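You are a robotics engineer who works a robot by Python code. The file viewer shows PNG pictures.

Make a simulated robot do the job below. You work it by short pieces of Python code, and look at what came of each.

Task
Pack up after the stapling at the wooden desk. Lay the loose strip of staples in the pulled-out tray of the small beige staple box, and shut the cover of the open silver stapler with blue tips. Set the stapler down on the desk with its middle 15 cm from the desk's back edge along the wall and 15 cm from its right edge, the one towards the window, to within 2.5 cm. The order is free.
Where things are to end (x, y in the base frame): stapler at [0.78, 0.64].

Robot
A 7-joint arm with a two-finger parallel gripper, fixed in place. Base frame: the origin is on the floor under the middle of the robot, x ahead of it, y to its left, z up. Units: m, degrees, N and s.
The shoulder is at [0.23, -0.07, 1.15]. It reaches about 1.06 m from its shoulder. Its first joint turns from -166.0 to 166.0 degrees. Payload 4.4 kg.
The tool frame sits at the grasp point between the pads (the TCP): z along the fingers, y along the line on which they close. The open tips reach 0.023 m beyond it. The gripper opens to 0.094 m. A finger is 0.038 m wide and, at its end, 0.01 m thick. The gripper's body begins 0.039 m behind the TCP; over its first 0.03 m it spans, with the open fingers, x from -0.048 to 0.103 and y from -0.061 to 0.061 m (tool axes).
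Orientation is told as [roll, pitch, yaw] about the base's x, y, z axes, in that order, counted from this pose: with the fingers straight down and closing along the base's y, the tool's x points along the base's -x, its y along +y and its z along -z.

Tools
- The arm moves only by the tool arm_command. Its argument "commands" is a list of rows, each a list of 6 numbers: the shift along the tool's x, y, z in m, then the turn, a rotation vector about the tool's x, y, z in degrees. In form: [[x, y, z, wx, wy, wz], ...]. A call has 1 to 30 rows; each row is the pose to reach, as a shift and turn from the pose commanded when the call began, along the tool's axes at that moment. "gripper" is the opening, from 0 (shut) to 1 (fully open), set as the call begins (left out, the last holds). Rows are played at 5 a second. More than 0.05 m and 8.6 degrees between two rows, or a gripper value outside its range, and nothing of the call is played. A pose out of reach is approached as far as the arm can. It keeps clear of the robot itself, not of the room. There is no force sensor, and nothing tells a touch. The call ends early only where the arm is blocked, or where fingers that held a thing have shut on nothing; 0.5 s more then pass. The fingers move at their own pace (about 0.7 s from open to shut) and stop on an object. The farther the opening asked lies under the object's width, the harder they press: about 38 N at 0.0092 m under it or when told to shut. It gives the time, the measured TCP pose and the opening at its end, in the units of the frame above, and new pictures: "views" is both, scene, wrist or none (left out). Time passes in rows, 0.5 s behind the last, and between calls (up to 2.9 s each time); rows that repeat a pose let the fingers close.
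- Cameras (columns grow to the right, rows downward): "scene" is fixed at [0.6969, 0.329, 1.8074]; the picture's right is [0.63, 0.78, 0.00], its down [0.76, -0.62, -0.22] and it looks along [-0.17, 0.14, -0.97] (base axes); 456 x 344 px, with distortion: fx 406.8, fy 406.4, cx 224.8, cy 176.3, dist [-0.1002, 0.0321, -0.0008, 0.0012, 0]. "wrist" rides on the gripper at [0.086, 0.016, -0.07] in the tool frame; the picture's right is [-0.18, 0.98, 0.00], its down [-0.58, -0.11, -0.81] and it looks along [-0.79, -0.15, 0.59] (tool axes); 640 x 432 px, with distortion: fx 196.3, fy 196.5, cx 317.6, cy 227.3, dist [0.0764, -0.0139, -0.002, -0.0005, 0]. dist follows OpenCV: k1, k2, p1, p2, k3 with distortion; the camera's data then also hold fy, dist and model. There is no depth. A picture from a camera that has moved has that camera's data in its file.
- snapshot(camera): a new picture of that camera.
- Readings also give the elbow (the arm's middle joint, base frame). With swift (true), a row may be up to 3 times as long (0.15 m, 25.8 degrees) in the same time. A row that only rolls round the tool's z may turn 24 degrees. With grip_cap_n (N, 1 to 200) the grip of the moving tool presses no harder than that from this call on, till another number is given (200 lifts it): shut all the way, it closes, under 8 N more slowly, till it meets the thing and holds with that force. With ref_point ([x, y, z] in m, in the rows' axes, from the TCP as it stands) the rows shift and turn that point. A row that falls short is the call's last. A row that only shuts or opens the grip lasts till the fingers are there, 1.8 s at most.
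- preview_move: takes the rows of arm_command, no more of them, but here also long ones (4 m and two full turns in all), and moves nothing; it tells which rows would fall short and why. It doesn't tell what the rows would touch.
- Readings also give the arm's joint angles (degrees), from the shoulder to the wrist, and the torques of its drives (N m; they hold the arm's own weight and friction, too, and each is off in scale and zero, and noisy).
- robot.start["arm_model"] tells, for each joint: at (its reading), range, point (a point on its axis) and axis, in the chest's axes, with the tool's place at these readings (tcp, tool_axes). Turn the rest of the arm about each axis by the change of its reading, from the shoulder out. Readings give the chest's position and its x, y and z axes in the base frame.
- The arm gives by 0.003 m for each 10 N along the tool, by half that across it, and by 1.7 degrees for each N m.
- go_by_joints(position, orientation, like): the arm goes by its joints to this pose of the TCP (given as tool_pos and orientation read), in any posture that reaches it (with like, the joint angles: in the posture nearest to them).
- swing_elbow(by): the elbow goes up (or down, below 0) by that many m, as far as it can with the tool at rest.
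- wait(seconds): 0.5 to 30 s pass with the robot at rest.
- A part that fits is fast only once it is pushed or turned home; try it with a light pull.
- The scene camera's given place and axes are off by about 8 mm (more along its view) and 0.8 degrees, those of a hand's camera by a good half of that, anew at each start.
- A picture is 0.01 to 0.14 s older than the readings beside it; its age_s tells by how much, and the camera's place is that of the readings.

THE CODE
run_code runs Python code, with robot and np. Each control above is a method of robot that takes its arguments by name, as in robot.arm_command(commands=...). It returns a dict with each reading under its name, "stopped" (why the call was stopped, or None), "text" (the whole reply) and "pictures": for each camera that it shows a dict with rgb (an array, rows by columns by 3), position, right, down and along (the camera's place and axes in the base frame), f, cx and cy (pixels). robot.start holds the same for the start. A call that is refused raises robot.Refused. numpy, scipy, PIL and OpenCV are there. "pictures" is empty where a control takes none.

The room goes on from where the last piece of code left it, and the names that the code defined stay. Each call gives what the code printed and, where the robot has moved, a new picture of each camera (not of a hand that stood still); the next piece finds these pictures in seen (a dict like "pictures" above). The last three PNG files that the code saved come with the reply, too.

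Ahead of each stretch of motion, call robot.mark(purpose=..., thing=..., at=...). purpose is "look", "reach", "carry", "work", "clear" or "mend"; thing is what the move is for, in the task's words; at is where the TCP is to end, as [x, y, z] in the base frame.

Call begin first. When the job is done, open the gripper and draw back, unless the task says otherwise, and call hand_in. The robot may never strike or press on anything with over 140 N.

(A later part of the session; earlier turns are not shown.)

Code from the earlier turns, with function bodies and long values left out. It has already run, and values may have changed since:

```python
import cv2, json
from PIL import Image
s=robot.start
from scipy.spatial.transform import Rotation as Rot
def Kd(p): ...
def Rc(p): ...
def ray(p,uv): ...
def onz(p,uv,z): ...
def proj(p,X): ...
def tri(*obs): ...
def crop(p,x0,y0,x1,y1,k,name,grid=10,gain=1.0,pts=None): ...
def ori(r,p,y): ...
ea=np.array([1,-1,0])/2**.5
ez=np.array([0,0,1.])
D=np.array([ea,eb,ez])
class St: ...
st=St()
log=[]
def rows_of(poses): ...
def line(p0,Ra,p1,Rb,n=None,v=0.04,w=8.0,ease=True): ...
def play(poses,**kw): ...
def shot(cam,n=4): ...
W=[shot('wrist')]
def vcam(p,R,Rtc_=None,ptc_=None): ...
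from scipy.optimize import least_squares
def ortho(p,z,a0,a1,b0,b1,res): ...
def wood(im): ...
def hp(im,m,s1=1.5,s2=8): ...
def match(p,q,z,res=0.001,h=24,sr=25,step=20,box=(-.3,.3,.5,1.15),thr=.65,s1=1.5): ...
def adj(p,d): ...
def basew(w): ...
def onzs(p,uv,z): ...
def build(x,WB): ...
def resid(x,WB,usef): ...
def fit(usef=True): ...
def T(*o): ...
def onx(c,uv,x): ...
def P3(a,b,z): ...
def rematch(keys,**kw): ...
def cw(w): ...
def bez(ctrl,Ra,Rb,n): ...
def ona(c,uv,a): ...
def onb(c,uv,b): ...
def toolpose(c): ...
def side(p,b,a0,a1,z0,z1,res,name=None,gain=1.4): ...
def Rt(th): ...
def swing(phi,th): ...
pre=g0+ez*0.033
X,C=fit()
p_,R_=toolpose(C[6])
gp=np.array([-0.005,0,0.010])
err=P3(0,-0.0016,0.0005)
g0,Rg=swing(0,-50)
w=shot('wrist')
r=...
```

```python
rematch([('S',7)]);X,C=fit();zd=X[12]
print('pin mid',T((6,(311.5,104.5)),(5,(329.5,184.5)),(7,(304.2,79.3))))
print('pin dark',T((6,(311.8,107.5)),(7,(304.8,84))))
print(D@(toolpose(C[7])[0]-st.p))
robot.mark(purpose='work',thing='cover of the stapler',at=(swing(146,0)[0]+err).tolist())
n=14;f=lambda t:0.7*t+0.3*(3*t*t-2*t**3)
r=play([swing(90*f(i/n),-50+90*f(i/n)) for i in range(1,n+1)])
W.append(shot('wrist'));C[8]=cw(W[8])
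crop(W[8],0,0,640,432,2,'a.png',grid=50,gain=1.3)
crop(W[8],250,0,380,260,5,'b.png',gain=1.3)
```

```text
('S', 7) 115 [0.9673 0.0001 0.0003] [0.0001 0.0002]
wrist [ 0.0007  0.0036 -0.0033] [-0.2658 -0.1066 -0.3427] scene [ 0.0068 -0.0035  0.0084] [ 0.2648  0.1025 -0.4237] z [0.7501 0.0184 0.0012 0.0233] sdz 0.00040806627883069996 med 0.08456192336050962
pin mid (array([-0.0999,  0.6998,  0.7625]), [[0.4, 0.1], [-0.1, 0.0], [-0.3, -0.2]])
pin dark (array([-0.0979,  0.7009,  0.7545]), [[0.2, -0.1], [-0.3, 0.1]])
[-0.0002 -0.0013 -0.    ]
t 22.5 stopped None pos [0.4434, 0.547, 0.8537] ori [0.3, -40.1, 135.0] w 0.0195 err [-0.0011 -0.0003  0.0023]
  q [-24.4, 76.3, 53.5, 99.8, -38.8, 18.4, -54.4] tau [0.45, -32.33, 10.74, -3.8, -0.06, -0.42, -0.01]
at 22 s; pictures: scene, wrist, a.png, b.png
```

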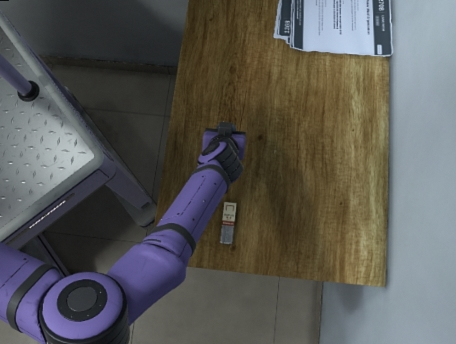

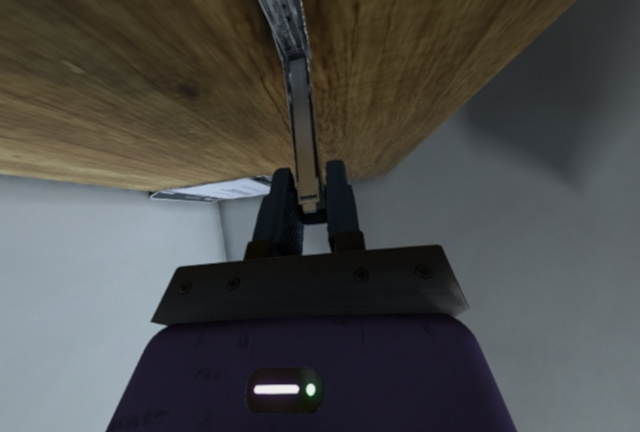

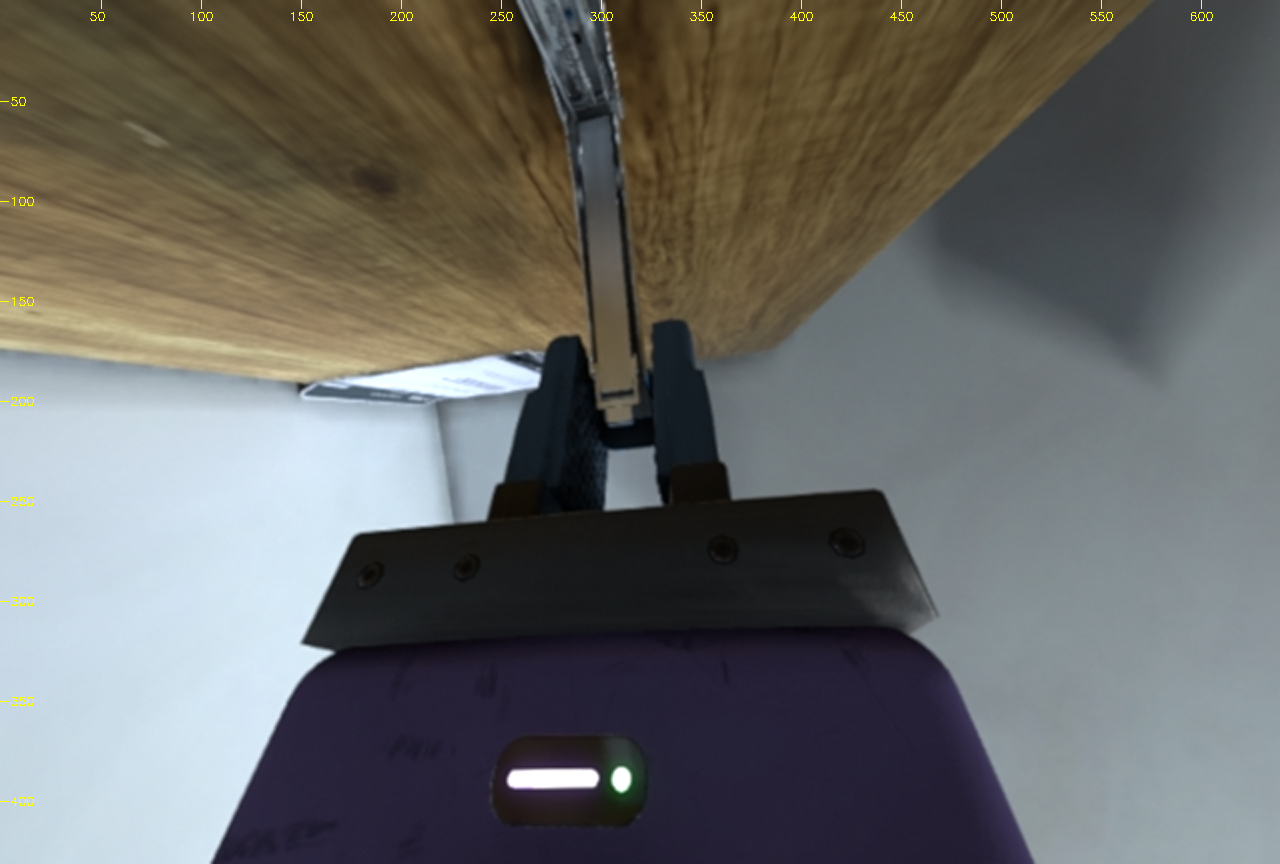

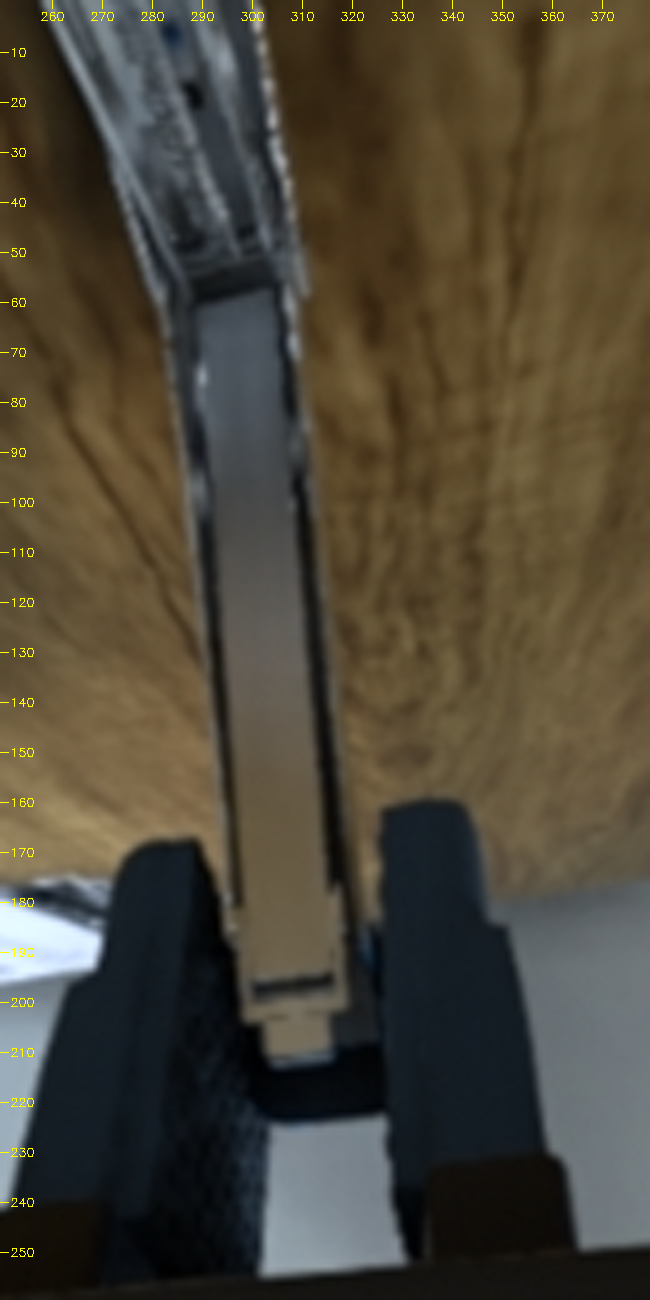

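```python
rematch([('S',8),(7,8)]);X,C=fit();zd=X[12]
p_,R_=toolpose(C[8]);print(D@p_,D@st.p, 'cap',D@(p_+R_@gp),'cam',D@C[8]['position'])
for z in (.76,.7625,.765,.77,.775):
    print(z,D@onz(C[8],(296,52),z),D@onz(C[8],(279.5,55),z),D@onz(C[8],(310.7,50),z))
print('blade b-plane',onb(C[8],(309.5,211.5),.6997),onb(C[7],(308.7,204.5),.6997))
print('cap end',onb(C[8],(315,223.5),.6997),onb(C[7],(315,225),.6997))
for c,uv in [(C[7],(290,74)),(C[7],(317.3,72))]: print(D@onz(c,uv,.7625))
crop(W[8],245,0,335,90,12,'a.png',gain=1.8)
sc=shot('scene');crop(sc,180,100,270,260,7,'b.png',gain=1.5)
```

```text
('S', 8) 137 [ 0.9582 -0.0017 -0.0005] [0.0004 0.0003]
(7, 8) 80 [ 0.9416 -0.0016 -0.0005] [0.0003 0.0003]
wrist [ 0.0008  0.0036 -0.0039] [-0.2718 -0.102  -0.354 ] scene [ 0.0066 -0.0036  0.0072] [ 0.2675  0.1137 -0.4428] z [0.7505 0.0183 0.0013 0.0231] sdz 0.00029924850568045254 med 0.0861904011966658
[-0.0726  0.7006  0.8541] [-0.0727  0.7013  0.8514] cap [-0.0829  0.7006  0.8496] cam [0.041  0.6817 0.8544]
0.76 [-0.0829  0.7009  0.76  ] [-0.0822  0.7106  0.76  ] [-0.084   0.6924  0.76  ]
0.7625 [-0.0796  0.7004  0.7625] [-0.0789  0.7099  0.7625] [-0.0807  0.6921  0.7625]
0.765 [-0.0763  0.6999  0.765 ] [-0.0757  0.7091  0.765 ] [-0.0774  0.6918  0.765 ]
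0.77 [-0.0698  0.6989  0.77  ] [-0.0692  0.7076  0.77  ] [-0.0708  0.6913  0.77  ]
0.775 [-0.0632  0.6978  0.775 ] [-0.0626  0.706   0.775 ] [-0.0642  0.6907  0.775 ]
blade b-plane [-0.0575  0.6997  0.852 ] [-0.1839  0.6997  0.7999]
cap end [-0.0704  0.6997  0.8589] [-0.1955  0.6997  0.7871]
[-0.095   0.7087  0.7625]
[-0.0975  0.6905  0.7625]
at 22 s; pictures: a.png, b.png
```

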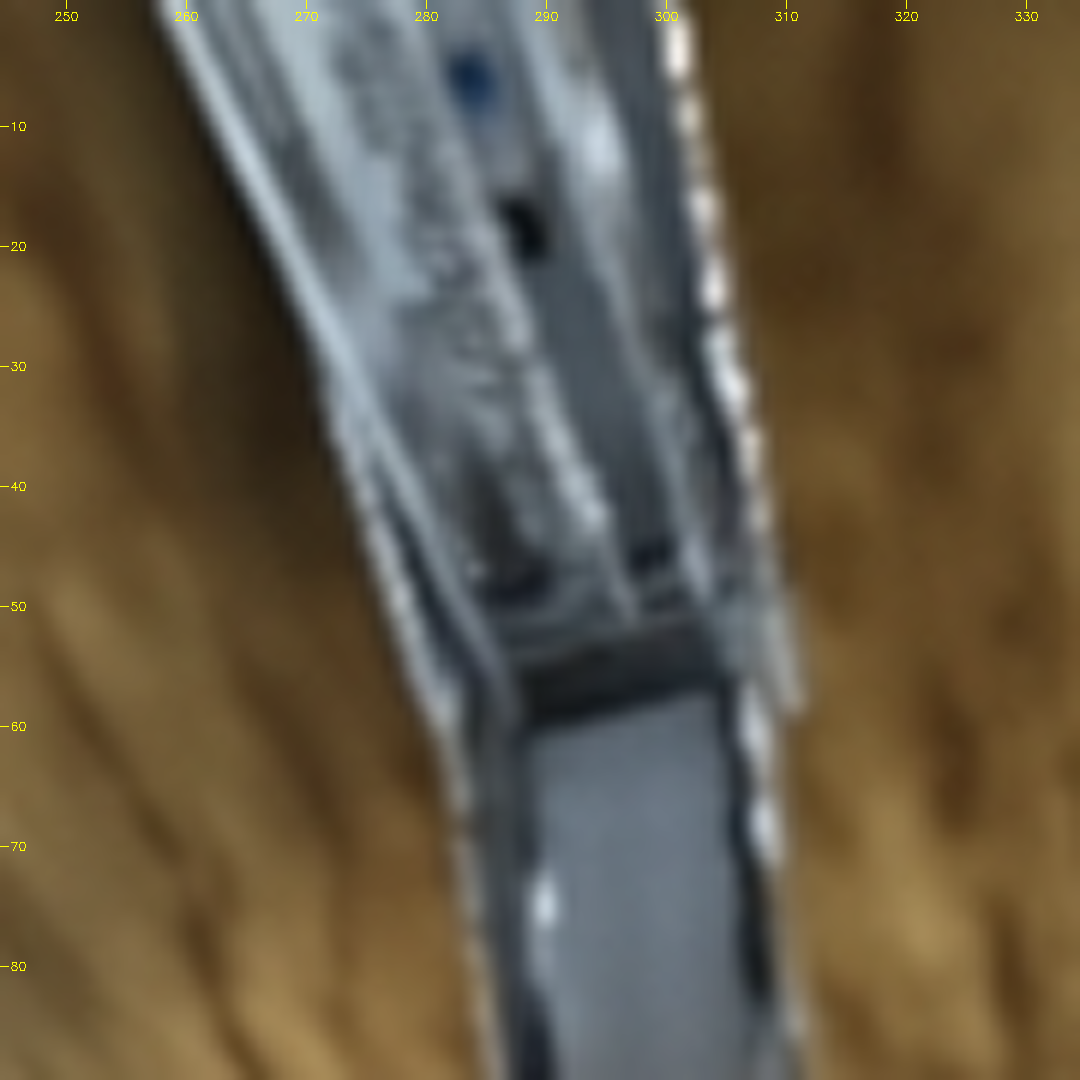

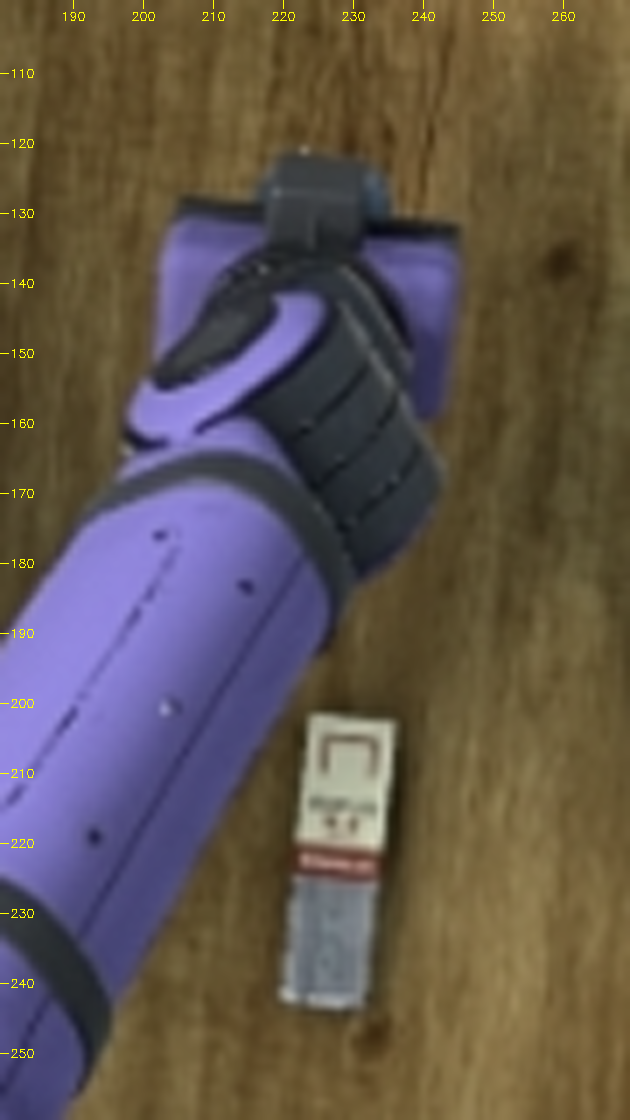

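```python
am=s['arm_model'];cP=np.array(s['chest position'])
def fk(q):
    R=np.eye(3);t=np.zeros(3);pts=[];axs=[];Rs=[]
    for i in range(7):
        p=R@np.array(am['point'][i])+t;a=R@np.array(am['axis'][i]);a/=np.linalg.norm(a)
        Q=Rot.from_rotvec(a*np.radians(q[i]-am['at'][i])).as_matrix();R=Q@R;t=Q@(t-p)+p
        pts.append(p);axs.append(a);Rs.append(R)
    return np.array(pts),np.array(axs),R@np.array(am['tcp'])+t,Rs
def reg(q):
    pts,axs,tcp,Rs=fk(q);ms=[(pts[3],3),(pts[5],5),(tcp,7),(tcp+Rs[6]@np.array([-.1,0,.07]),7)]
    A_=np.array([[axs[j]@np.cross(m-pts[j],ez*9.81) if j<k else 0 for m,k in ms] for j in range(7)])
    J=np.array([np.cross(axs[j],tcp-pts[j]) for j in range(7)])
    return np.hstack([A_,np.eye(7)]),J
sg=np.array([.5,.6,.4,.4,.06,.07,.05])
free=[s]+[l[2] for l in log[:-1]]
A_=np.vstack([reg(r['joint angles'])[0]/sg[:,None] for r in free]);y=np.concatenate([np.array(r['joint torques'])/sg for r in free])
gm=np.linalg.lstsq(A_,y,rcond=None)[0];print(gm)
def force(r):
    G,J=reg(r['joint angles']);e=np.array(r['joint torques'])-G@gm
    return D@np.linalg.lstsq(J/sg[:,None],-e/sg,rcond=None)[0],e
for r in free+[log[-1][2]]: print(*[np.round(v,2) for v in force(r)])
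```

```text
[ 4.2343  2.1287  0.6364  0.1457  0.7274 -0.2443  0.0869 -1.2913 -0.2215 -0.2105 -0.0717]
[0.18 0.09 0.23] [ 0.1   0.2   0.51  0.04 -0.03  0.03 -0.04]
[ 0.16 -0.05 -0.13] [ 0.61 -0.23  0.39  0.27 -0.01 -0.05 -0.03]
[-0.05 -0.34  0.59] [-0.19 -0.21 -0.7   0.15  0.01 -0.06  0.01]
[-0.15 -0.56  0.99] [-0.13  0.25 -0.35 -0.12 -0.06 -0.01  0.04]
[-0.2   0.37 -0.27] [-0.21  0.03 -0.1   0.12  0.01  0.07 -0.03]
[-0.13 -0.41  0.41] [-0.28 -0.09 -0.41 -0.15 -0.03 -0.04  0.01]
[0.2  0.22 0.21] [-0.22 -0.02 -0.05  0.41  0.01 -0.01  0.06]
[0.29 0.15 0.25] [-0.24  0.6   0.14 -0.43  0.07  0.02 -0.02]
[-0.28  0.93 -1.16] [ 0.37 -0.3   0.16  0.07  0.11  0.12 -0.04]
[-0.69 -0.39 -0.17] [ 0.71  0.01 -0.31 -0.23 -0.1   0.06 -0.01]
[ 0.2  -0.08 -0.12] [ 0.06 -0.49  0.16  0.18 -0.01 -0.02  0.02]
[ 0.93 -0.16  0.03] [-0.6   0.26  0.58 -0.33  0.   -0.09  0.01]
[-0.16  0.01  2.46] [-0.3   0.7  -1.51 -0.2  -0.02  0.19  0.06]
at 22 s; pictures: none, as the robot has not moved
```

```python
H2=P3(-0.0795,0.7013,0.762)
c0=st.p+st.R@gp; d0=D@(c0-H2); e0=np.degrees(np.arctan2(d0[2],d0[0])); rad=np.hypot(d0[0],d0[2]); print(e0,rad)
def arc(e,th,rr=None):
    rr=rad if rr is None else rr
    R=Rt(th); return H2+rr*(np.cos(np.radians(e))*ea+np.sin(np.radians(e))*ez)-R@gp,R
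n=9;ps=[]
for i in range(1,n+1):
    u=f(i/n); ps.append(arc(e0+(42-e0)*u, 40-24*u**2.5))
robot.mark(purpose='work',thing='cover of the stapler',at=arc(20,0)[0].tolist())
r=play(ps);print(force(r))
W.append(shot('wrist'));C[9]=cw(W[9])
rematch([('S',9)]);X,C=fit();zd=X[12]
p_,R_=toolpose(C[9]);print(D@p_,D@st.p, 'cap',D@(p_+R_@gp),'cam',D@C[9]['position'])
crop(W[9],240,0,380,260,5,'b.png',gain=1.4)
```

```text
92.35790597071693 0.08507202830543065
t 24.8 stopped None pos [0.489, 0.5014, 0.8269] ori [0.0, -16.1, 134.8] w 0.0195 err [-0.0007 -0.0007 -0.0003]
  q [-36.0, 64.5, 34.9, 100.4, -42.0, 23.0, -43.4] tau [0.67, -34.59, 7.5, -6.03, -0.21, -0.31, -0.03]
(array([-0.6162, -0.1928, -0.4114]), array([-0.0852, -0.5225, -0.3869, -0.3151, -0.0441,  0.0543,  0.0419]))
('S', 9) 181 [ 0.9511  0.0013 -0.0007] [0.0007 0.0008]
wrist [ 0.0008  0.0035 -0.0039] [-0.2772 -0.0918 -0.3585] scene [ 0.0065 -0.0041  0.0071] [ 0.2426  0.1201 -0.4414] z [0.7505 0.0183 0.0013 0.023 ] sdz 0.0002810225865693933 med 0.08944388270442755
[-0.0082  0.7     0.8275] [-0.0087  0.7013  0.8272] cap [-0.0158  0.7     0.8193] cam [0.0955 0.6806 0.8738]
at 25 s; pictures: scene, wrist, b.png
```

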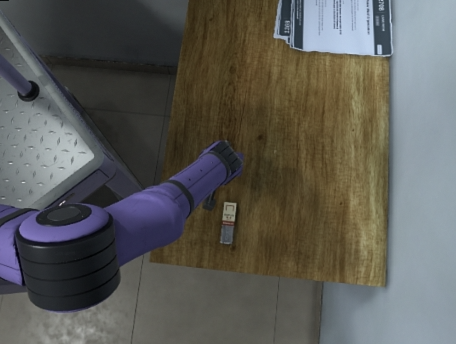

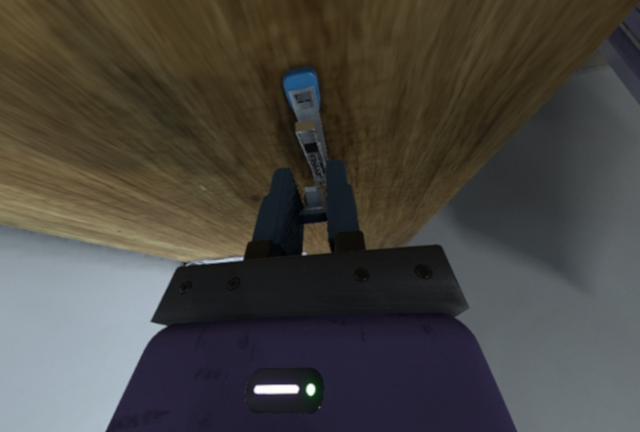

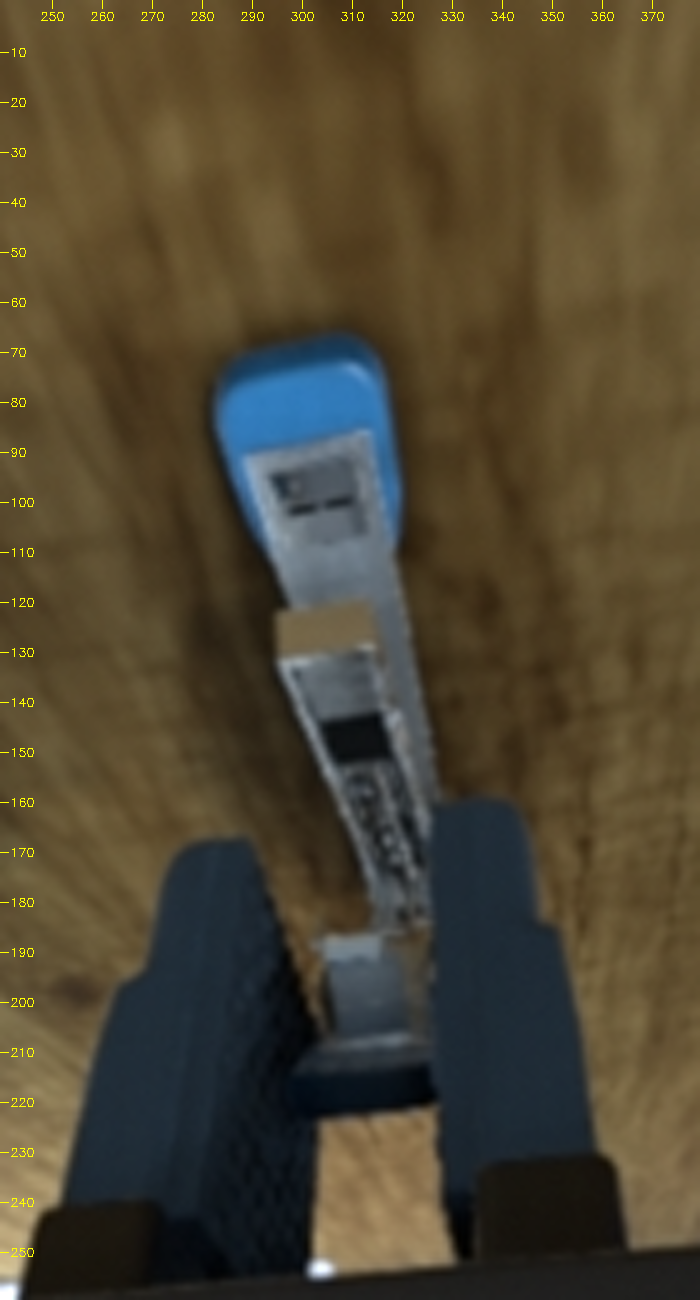

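```python
c=C[9]
print('anvil plate',D@onz(c,(288.3,91),.7563),D@onz(c,(313.8,85.5),.7563),' before',D@onz(C[5],(302,80),.7563),D@onz(C[5],(322.7,76),.7563))
print('mag top',D@onz(c,(295,131.5),.779),D@onz(c,(315,128.7),.779),' before',D@onz(C[5],(305.5,108),.779),D@onz(C[5],(322.8,104.8),.779))
print('base tip',D@onz(c,(299,68),.7505))
for n_,uv in [('blade bottom',(310,186.5)),('blade top',(313,208)),('cap end',(312.5,218)),('cap top',(313.5,222))]:
    print(n_,onb(c,uv,.7),[ona(c,uv,a) for a in (-.015,-.01,-.005)])
crop(W[9],280,160,345,235,14,'a.png',gain=2,grid=5)
```

```text
anvil plate [0.0138 0.7075 0.7563] [0.0138 0.6922 0.7563]  before [-0.0104  0.7068  0.7563] [-0.0108  0.6924  0.7563]
mag top [0.0065 0.706  0.779 ] [0.0058 0.694  0.779 ]  before [-0.018   0.7054  0.779 ] [-0.0182  0.6939  0.779 ]
base tip [0.0205 0.699  0.7505]
blade bottom [-0.0023  0.7     0.8118] [array([-0.015 ,  0.7025,  0.8038]), array([-0.01  ,  0.7015,  0.807 ]), array([-0.005 ,  0.7005,  0.8101])]
blade top [-0.009   0.7     0.8225] [array([-0.015 ,  0.7011,  0.8196]), array([-0.01  ,  0.7002,  0.822 ]), array([-0.005 ,  0.6993,  0.8245])]
cap end [-0.0061  0.7     0.8302] [array([-0.015 ,  0.7017,  0.8263]), array([-0.01  ,  0.7007,  0.8285]), array([-0.005 ,  0.6998,  0.8306])]
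cap top [-0.0087  0.7     0.8316] [array([-0.015 ,  0.7012,  0.8291]), array([-0.01  ,  0.7002,  0.8311]), array([-0.005 ,  0.6993,  0.8331])]
at 25 s; pictures: a.png
```

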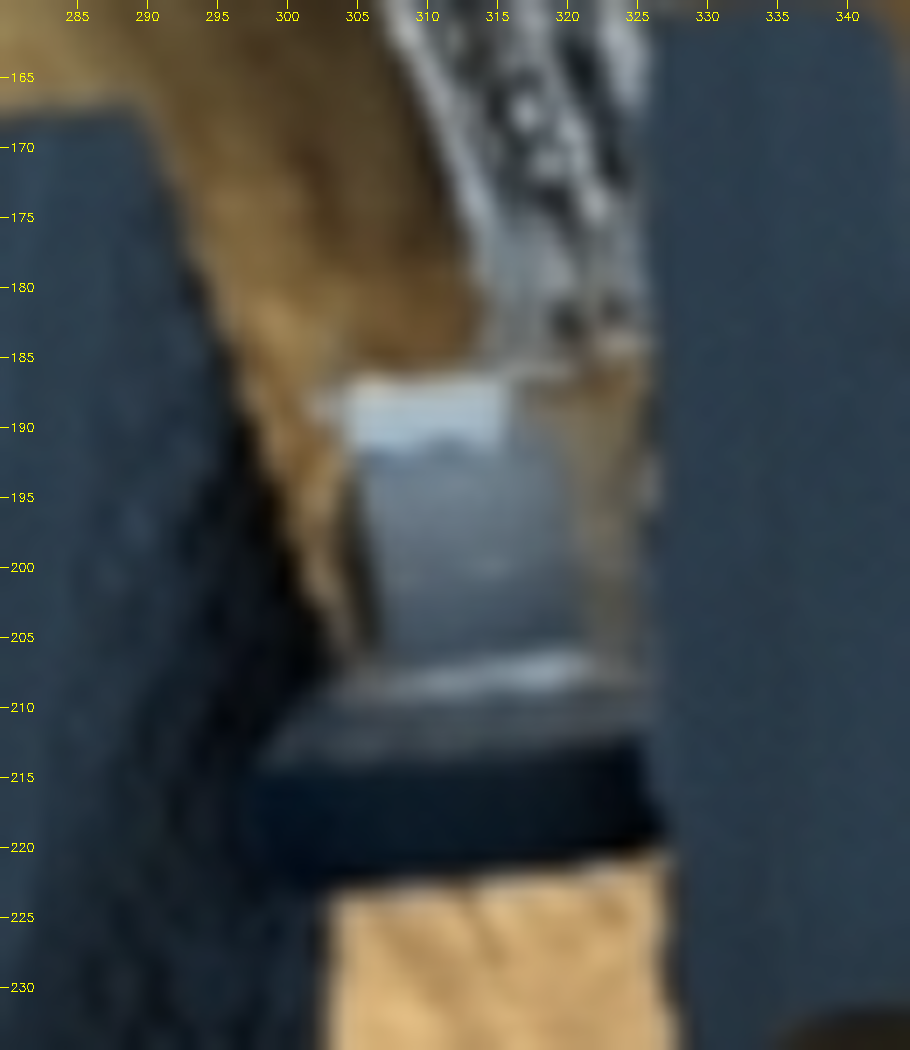

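```python
H2=P3(-0.0758,0.7013,0.762)
c0=st.p+st.R@gp; d0=D@(c0-H2); e0=np.degrees(np.arctan2(d0[2],d0[0])); rad=np.hypot(d0[0],d0[2]); print(e0,rad)
n=7;ps=[]
for i in range(1,n+1):
    u=1-(1-i/n)**1.4; ps.append(arc(e0+(19-e0)*u, 16*(1-min(1,u/0.85))))
robot.mark(purpose='work',thing='cover of the stapler',at=ps[-1][0].tolist())
r=play(ps);print(force(r))
def solo(w):
    # refine one wrist picture's pose on the wood grain
    c=cw(w);m=match(C['S'],c,zd,sr=6,thr=.8,box=(-.3,.3,.5,1.15));P_=onzs(C['S'],m[:,:2],zd)
    fn=lambda d:np.concatenate([(((onzs(adj(c,d),m[:,2:4],zd)-P_)@D.T)[:,:2]/[.0012,.0007]).ravel(),d/([.0007]*3+[.003]*3)])
    return adj(c,least_squares(fn,np.zeros(6),loss='soft_l1',x_scale=.001).x)
V=[solo(shot('wrist'))]
p_,R_=toolpose(V[-1]);print(D@p_,D@st.p, 'cap',D@(p_+R_@gp))
mk=lambda c:proj(c,[P3(.0063,.706,.779),P3(.0063,.694,.779),P3(.0075,.706,.773),P3(.0075,.694,.773),P3(.0138,.7075,.7563),P3(.0138,.6922,.7563)])
crop(V[-1],265,110,355,240,10,'a.png',gain=1.8,pts=mk(V[-1]))
```

```text
43.72260770560327 0.08235961268457036
t 26.6 stopped None pos [0.5007, 0.4905, 0.799] ori [0.2, 0.0, 134.9] w 0.0195 err [-0.0002 -0.0004  0.0002]
  q [-47.9, 63.2, 22.6, 97.6, -45.4, 28.8, -34.8] tau [0.32, -34.36, 4.65, -5.59, -0.26, -0.06, -0.06]
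(array([0.0072, 0.4009, 1.6412]), array([-0.4392,  0.8779, -0.3701,  0.7191,  0.0014,  0.0327,  0.0118]))
[0.0071 0.6997 0.7997] [0.0071 0.7013 0.7988] cap [0.0021 0.6997 0.7897]
at 27 s; pictures: scene, wrist, a.png
```

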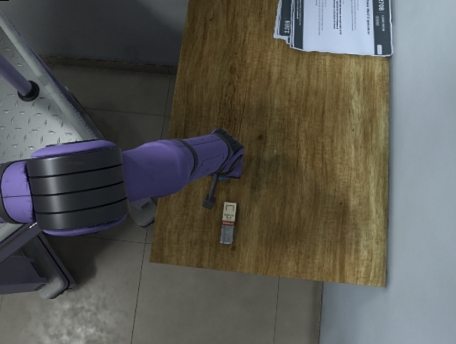

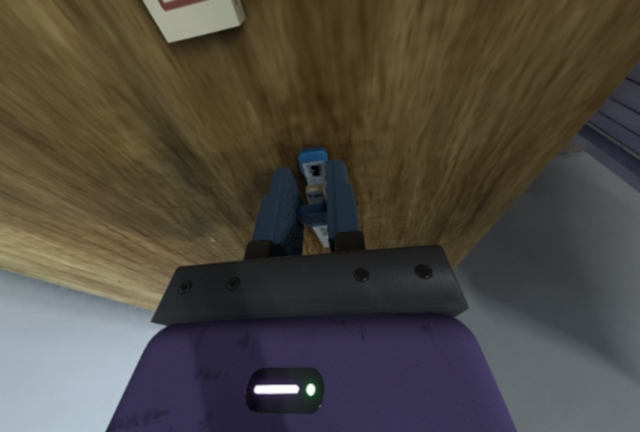

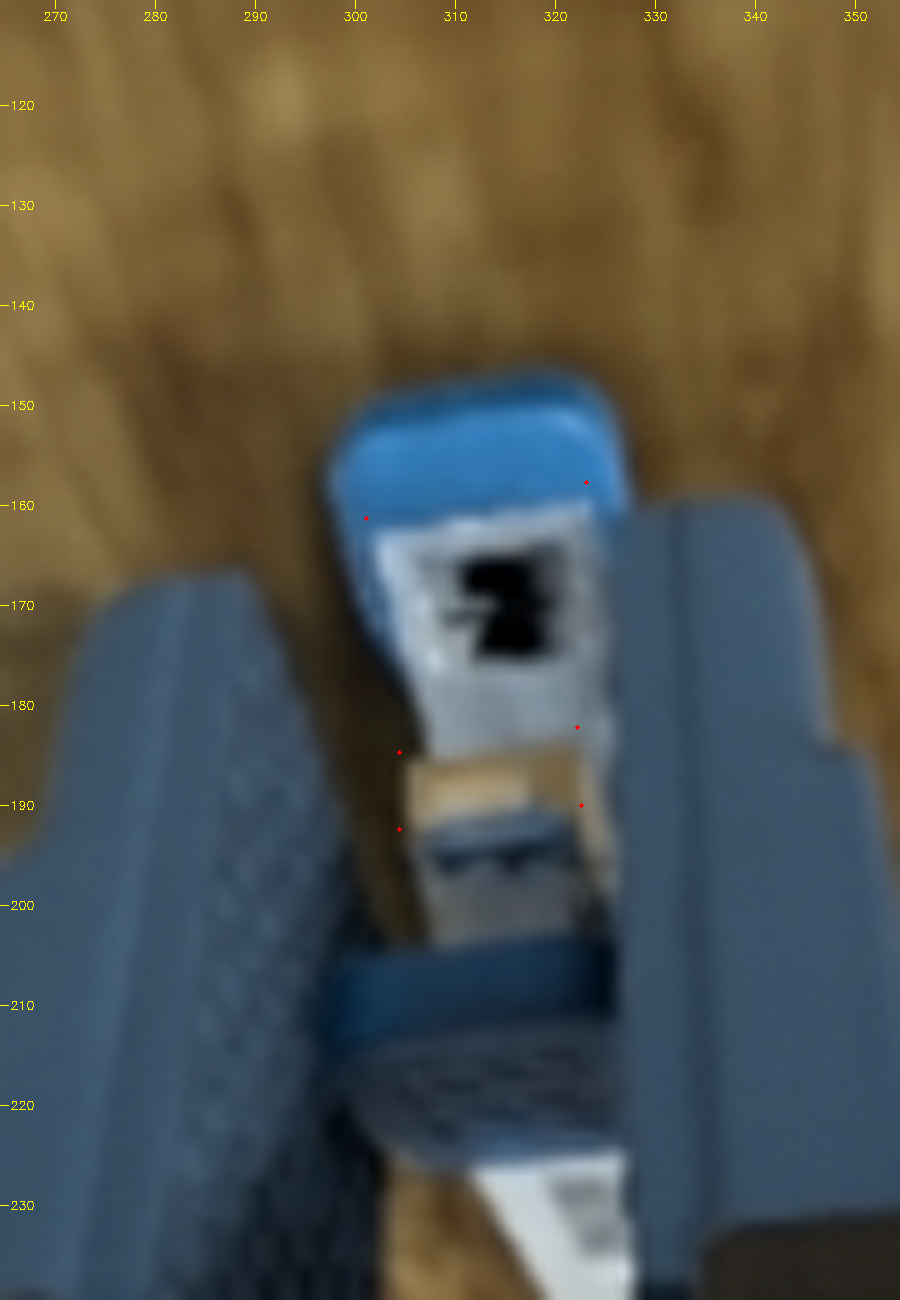

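```python
robot.mark(purpose='work',thing='cover of the stapler',at=arc(16.7,0)[0].tolist())
r=play([arc(e,0) for e in (18.8,18.3,17.5,16.7)],gripper=0.0,grip_cap_n=20);print(force(r))
V.append(solo(shot('wrist')))
p_,R_=toolpose(V[-1]);print(D@p_,D@st.p, 'cap',D@(p_+R_@gp))
mk=lambda c,da=-.0015:proj(c,np.array([P3(.0063,.706,.779),P3(.0063,.694,.779),P3(.0075,.706,.773),P3(.0075,.694,.773),P3(.0138,.7075,.7563),P3(.0138,.6922,.7563)])+da*ea)
crop(V[-1],265,110,355,240,10,'a.png',gain=1.8,pts=mk(V[-1]))
```

```text
t 27.7 stopped None pos [0.5006, 0.4899, 0.7974] ori [0.1, -0.2, 135.0] w 0.0189 err [-0.001  -0.0003  0.0017]
  q [-47.7, 63.5, 22.6, 97.5, -45.4, 28.6, -35.0] tau [0.29, -33.47, 5.01, -6.16, -0.22, -0.15, -0.04]
(array([0.5719, 0.0226, 2.6113]), array([-0.4691,  1.7974, -0.0269,  0.1097,  0.0393, -0.0551,  0.0315]))
[0.008  0.6996 0.7971] [0.0081 0.7013 0.7957] cap [0.0029 0.6996 0.7871]
at 28 s; pictures: scene, wrist, a.png
```

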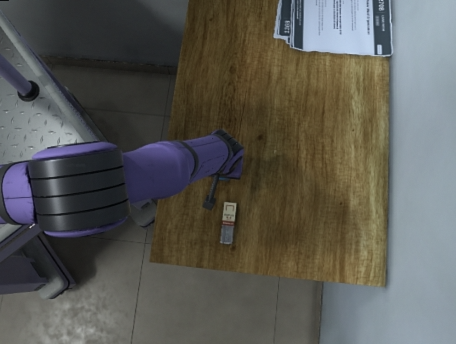

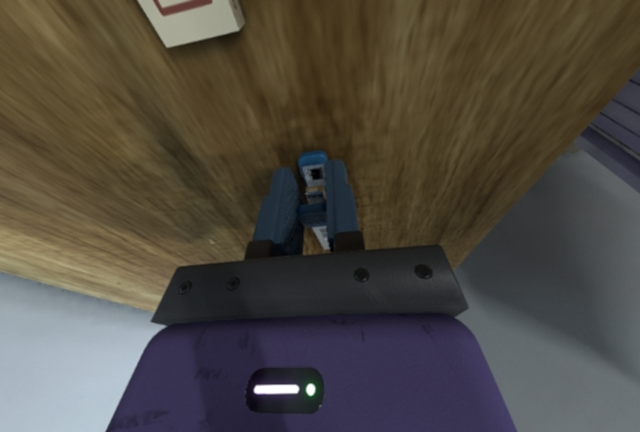

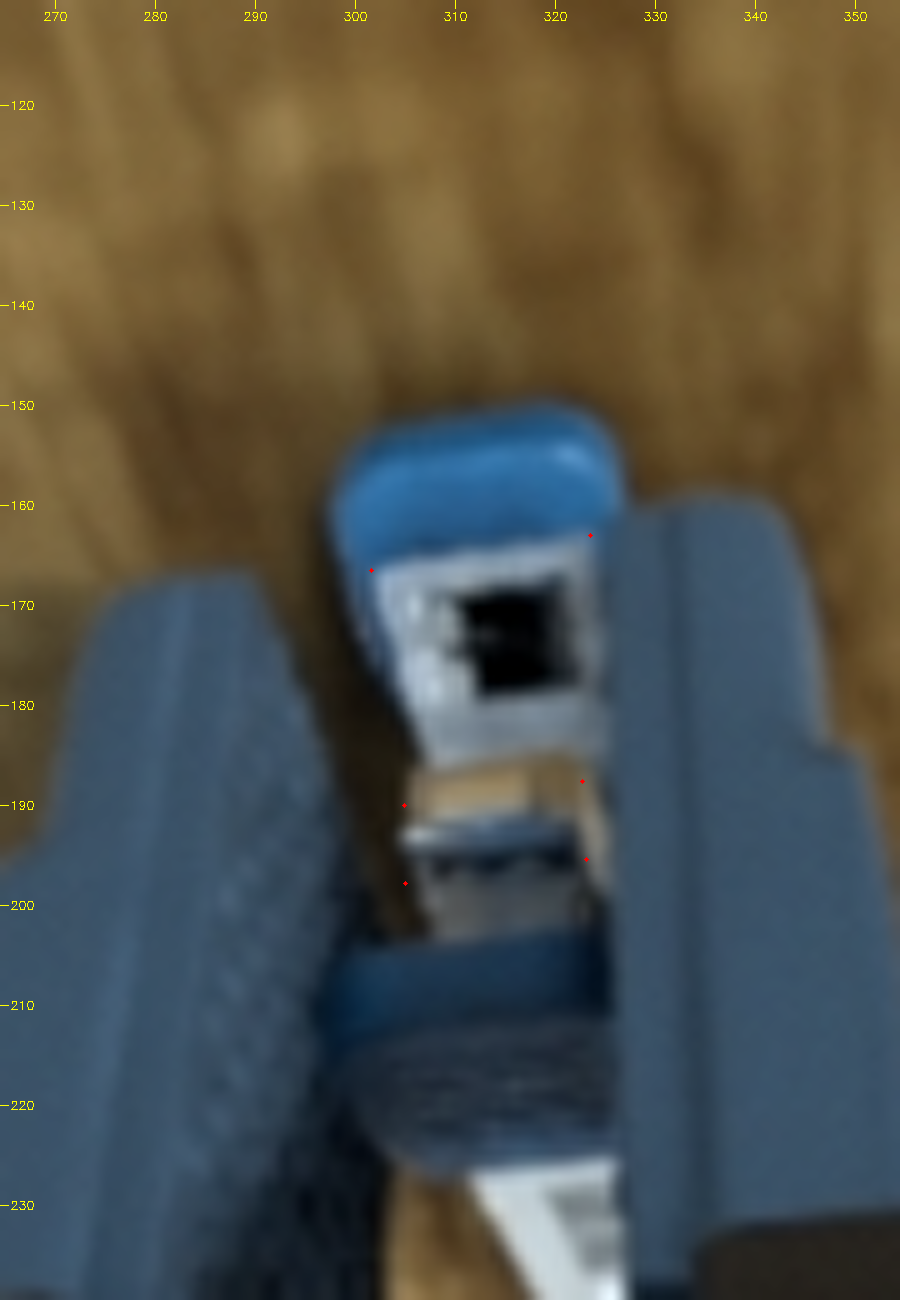

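```python
robot.mark(purpose='work',thing='cover of the stapler',at=arc(11.5,0)[0].tolist())
r=play([arc(e,0) for e in (15,13.2,11.5)]);print(force(r))
V.append(solo(shot('wrist')))
p_,R_=toolpose(V[-1]);print(D@p_,D@st.p, 'cap',D@(p_+R_@gp))
crop(V[-1],265,110,355,240,10,'a.png',gain=1.8,pts=mk(V[-1]))
def strip(vs,name):
    Image.fromarray(np.hstack([cv2.resize(np.clip(v['rgb'][170:215,298:330]*1.8,0,255).astype(np.uint8),None,fx=14,fy=14,interpolation=cv2.INTER_CUBIC) for v in vs])).save(name)
strip(V,'b.png')
```

```text
t 28.7 stopped None pos [0.5023, 0.4888, 0.7898] ori [0.1, -0.2, 135.0] w 0.0189 err [-0.0006 -0.0001  0.0014]
  q [-47.8, 64.2, 22.3, 97.1, -45.6, 28.3, -35.1] tau [1.04, -33.74, 5.01, -6.52, -0.25, -0.06, -0.08]
(array([-0.0545, -0.1511,  1.8799]), array([ 0.2808,  1.6388,  0.0074, -0.3134,  0.0084,  0.0337, -0.0086]))
[0.0096 0.7003 0.7902] [0.0099 0.7013 0.7884] cap [0.0046 0.7003 0.7802]
at 29 s; pictures: scene, wrist, a.png, b.png
```

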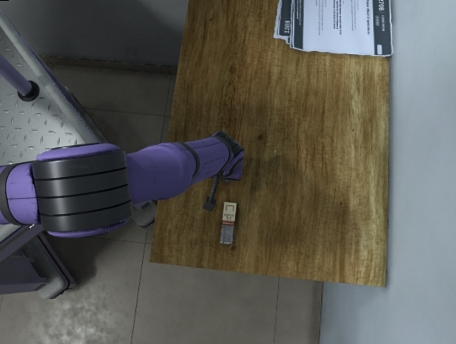

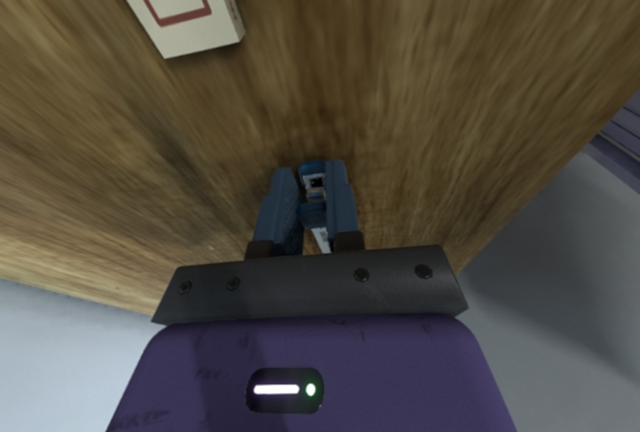

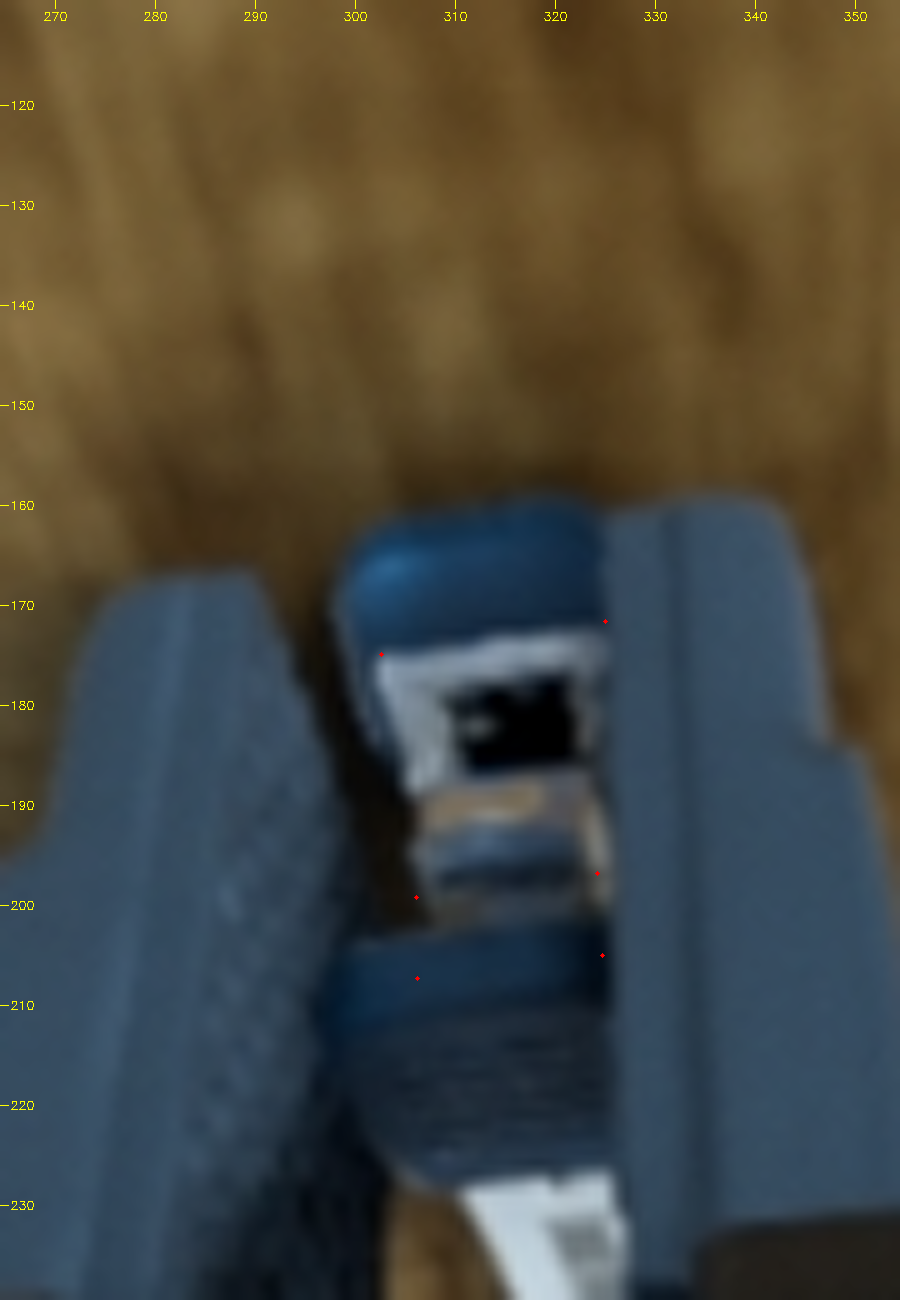

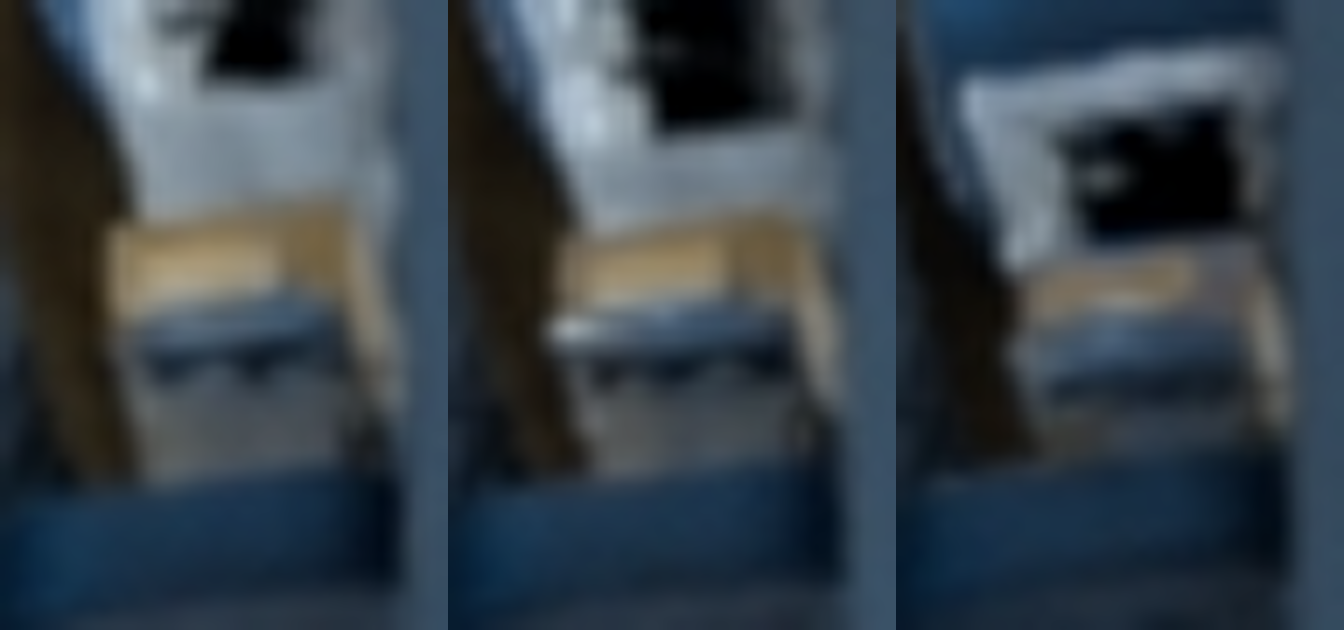

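```python
robot.mark(purpose='work',thing='cover of the stapler',at=arc(23.5,0)[0].tolist())
r=play([arc(e,0) for e in (14.5,18,21,23.5)],gripper=0.0,grip_cap_n=6);print(force(r))
V.append(solo(shot('wrist')))
p_,R_=toolpose(V[-1]);print(D@p_,D@st.p, 'cap',D@(p_+R_@gp))
crop(V[-1],265,110,355,240,10,'a.png',gain=1.8,pts=mk(V[-1]))
strip([V[0],V[1],V[-1]],'b.png')
```

```text
t 30.0 stopped None pos [0.4987, 0.4923, 0.8051] ori [0.2, -0.1, 135.0] w 0.0189 err [-0.0005 -0.0003  0.0003]
  q [-47.6, 62.9, 23.2, 97.5, -44.9, 29.5, -35.3] tau [1.15, -34.84, 5.52, -5.91, -0.13, 0.07, -0.15]
(array([-0.1461,  1.3983, -0.614 ]), array([ 0.3909,  0.3717,  0.3828,  0.4696,  0.1293,  0.1629, -0.0788]))
[0.0049 0.7003 0.8048] [0.0047 0.7013 0.8048] cap [-0.0001  0.7003  0.7948]
at 30 s; pictures: scene, wrist, a.png, b.png
```

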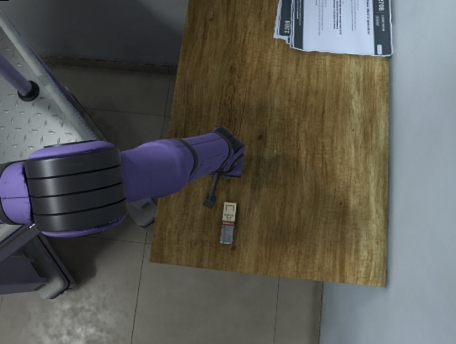

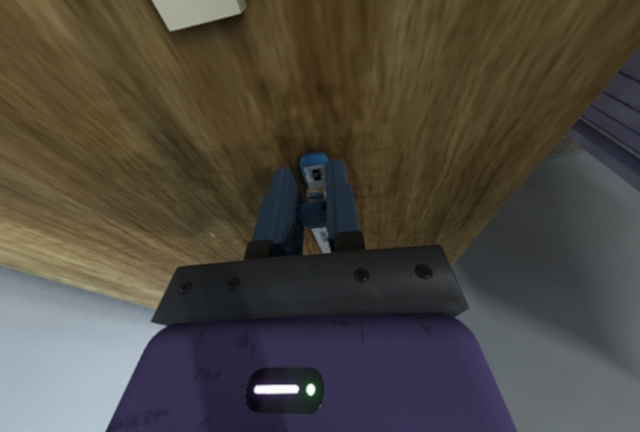

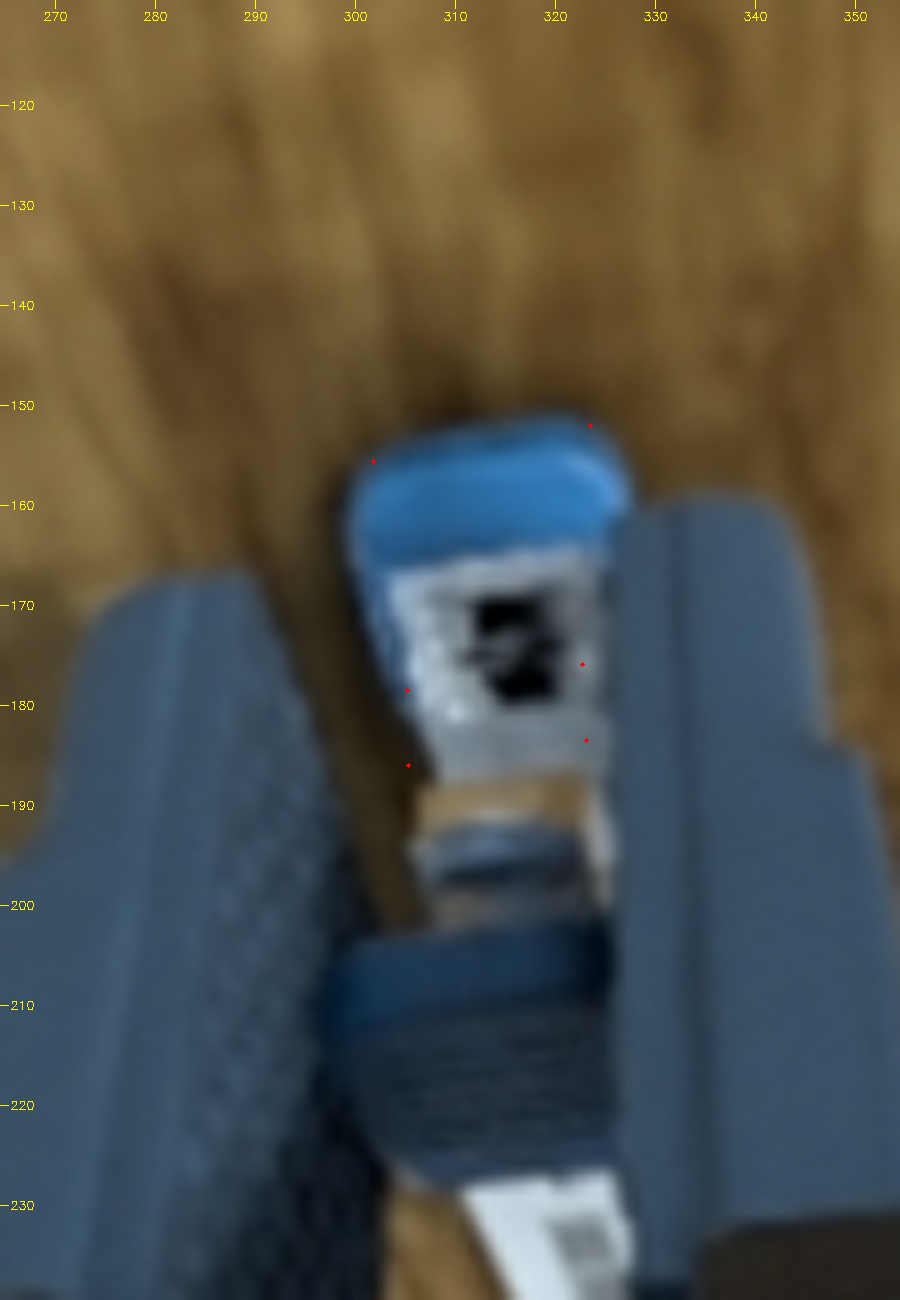

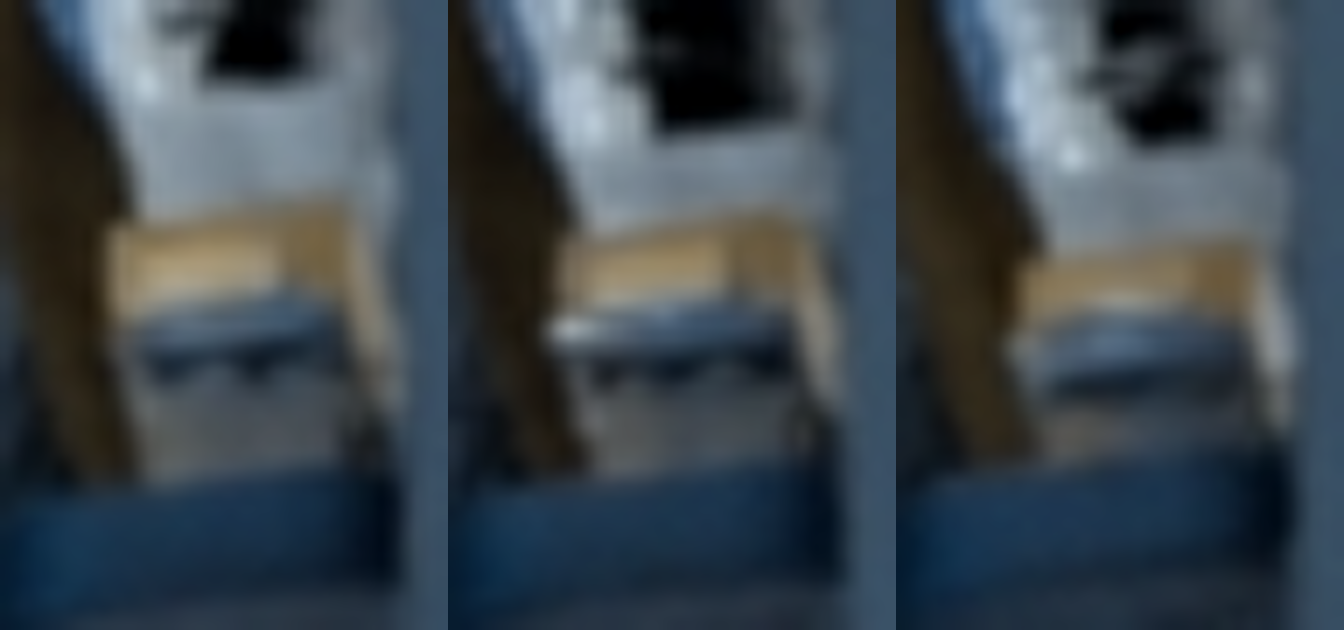

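```python
crop(W[7],285,160,340,230,16,'a.png',gain=1.4,grid=5)
crop(W[5],320,220,360,260,24,'b.png',gain=1.4,grid=5)
crop(W[1],420,220,455,255,28,'c.png',gain=1.1,grid=5)
print(T((6,(317.3,200.3)),(7,(308.7,203)),(1,(441,245)),(5,(337.7,251.5))))
Hp=np.array([-0.0999,0.762])
for i,uv,da in [(0,(312.3,186.7),.0228),(1,(312.3,186.7),.0230),(2,(313.3,188.3),.0226)]:
    for a in (.008,.010,.012,.014):
        q=ona(V[i],uv,a);d=q[[0,2]]-Hp-[da,0];print(i,q,np.hypot(*d).round(4),np.degrees(np.arctan2(d[1],d[0])).round(1))
for i,uv,da in [(0,(314,184.8),.0228),(1,(314,185.7),.0230),(2,(315,187.5),.0226)]:
    for a in (.005,.007):
        q=ona(V[i],uv,a);d=q[[0,2]]-Hp-[da,0];print('mag',i,q,np.hypot(*d).round(4),np.degrees(np.arctan2(d[1],d[0])).round(1))
```

```text
(array([-0.183 ,  0.7005,  0.7973]), [[-1.0, -0.1], [-0.8, 0.1], [0.3, -0.0], [0.6, -0.3]])
0 [0.008  0.7005 0.7765] 0.0863 9.7
0 [0.01   0.7    0.7788] 0.0887 10.9
0 [0.012  0.6995 0.781 ] 0.0911 12.1
0 [0.014  0.6991 0.7833] 0.0936 13.2
1 [0.008  0.7006 0.773 ] 0.0856 7.4
1 [0.01   0.7001 0.7753] 0.0879 8.7
1 [0.012  0.6996 0.7775] 0.0902 9.9
1 [0.014  0.6992 0.7798] 0.0926 11.1
2 [0.008  0.7009 0.7659] 0.0854 2.6
2 [0.01   0.7005 0.7681] 0.0875 4.0
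2 [0.012  0.7    0.7703] 0.0897 5.3
2 [0.014  0.6996 0.7725] 0.0919 6.6
mag 0 [0.005  0.7    0.7715] 0.0827 6.6
mag 0 [0.007  0.6996 0.7738] 0.0849 8.0
mag 1 [0.005  0.7001 0.7689] 0.0822 4.8
mag 1 [0.007  0.6996 0.7712] 0.0844 6.3
mag 2 [0.005  0.7004 0.7621] 0.0823 0.0
mag 2 [0.007  0.7    0.7643] 0.0843 1.5
at 30 s; pictures: a.png, b.png, c.png
```

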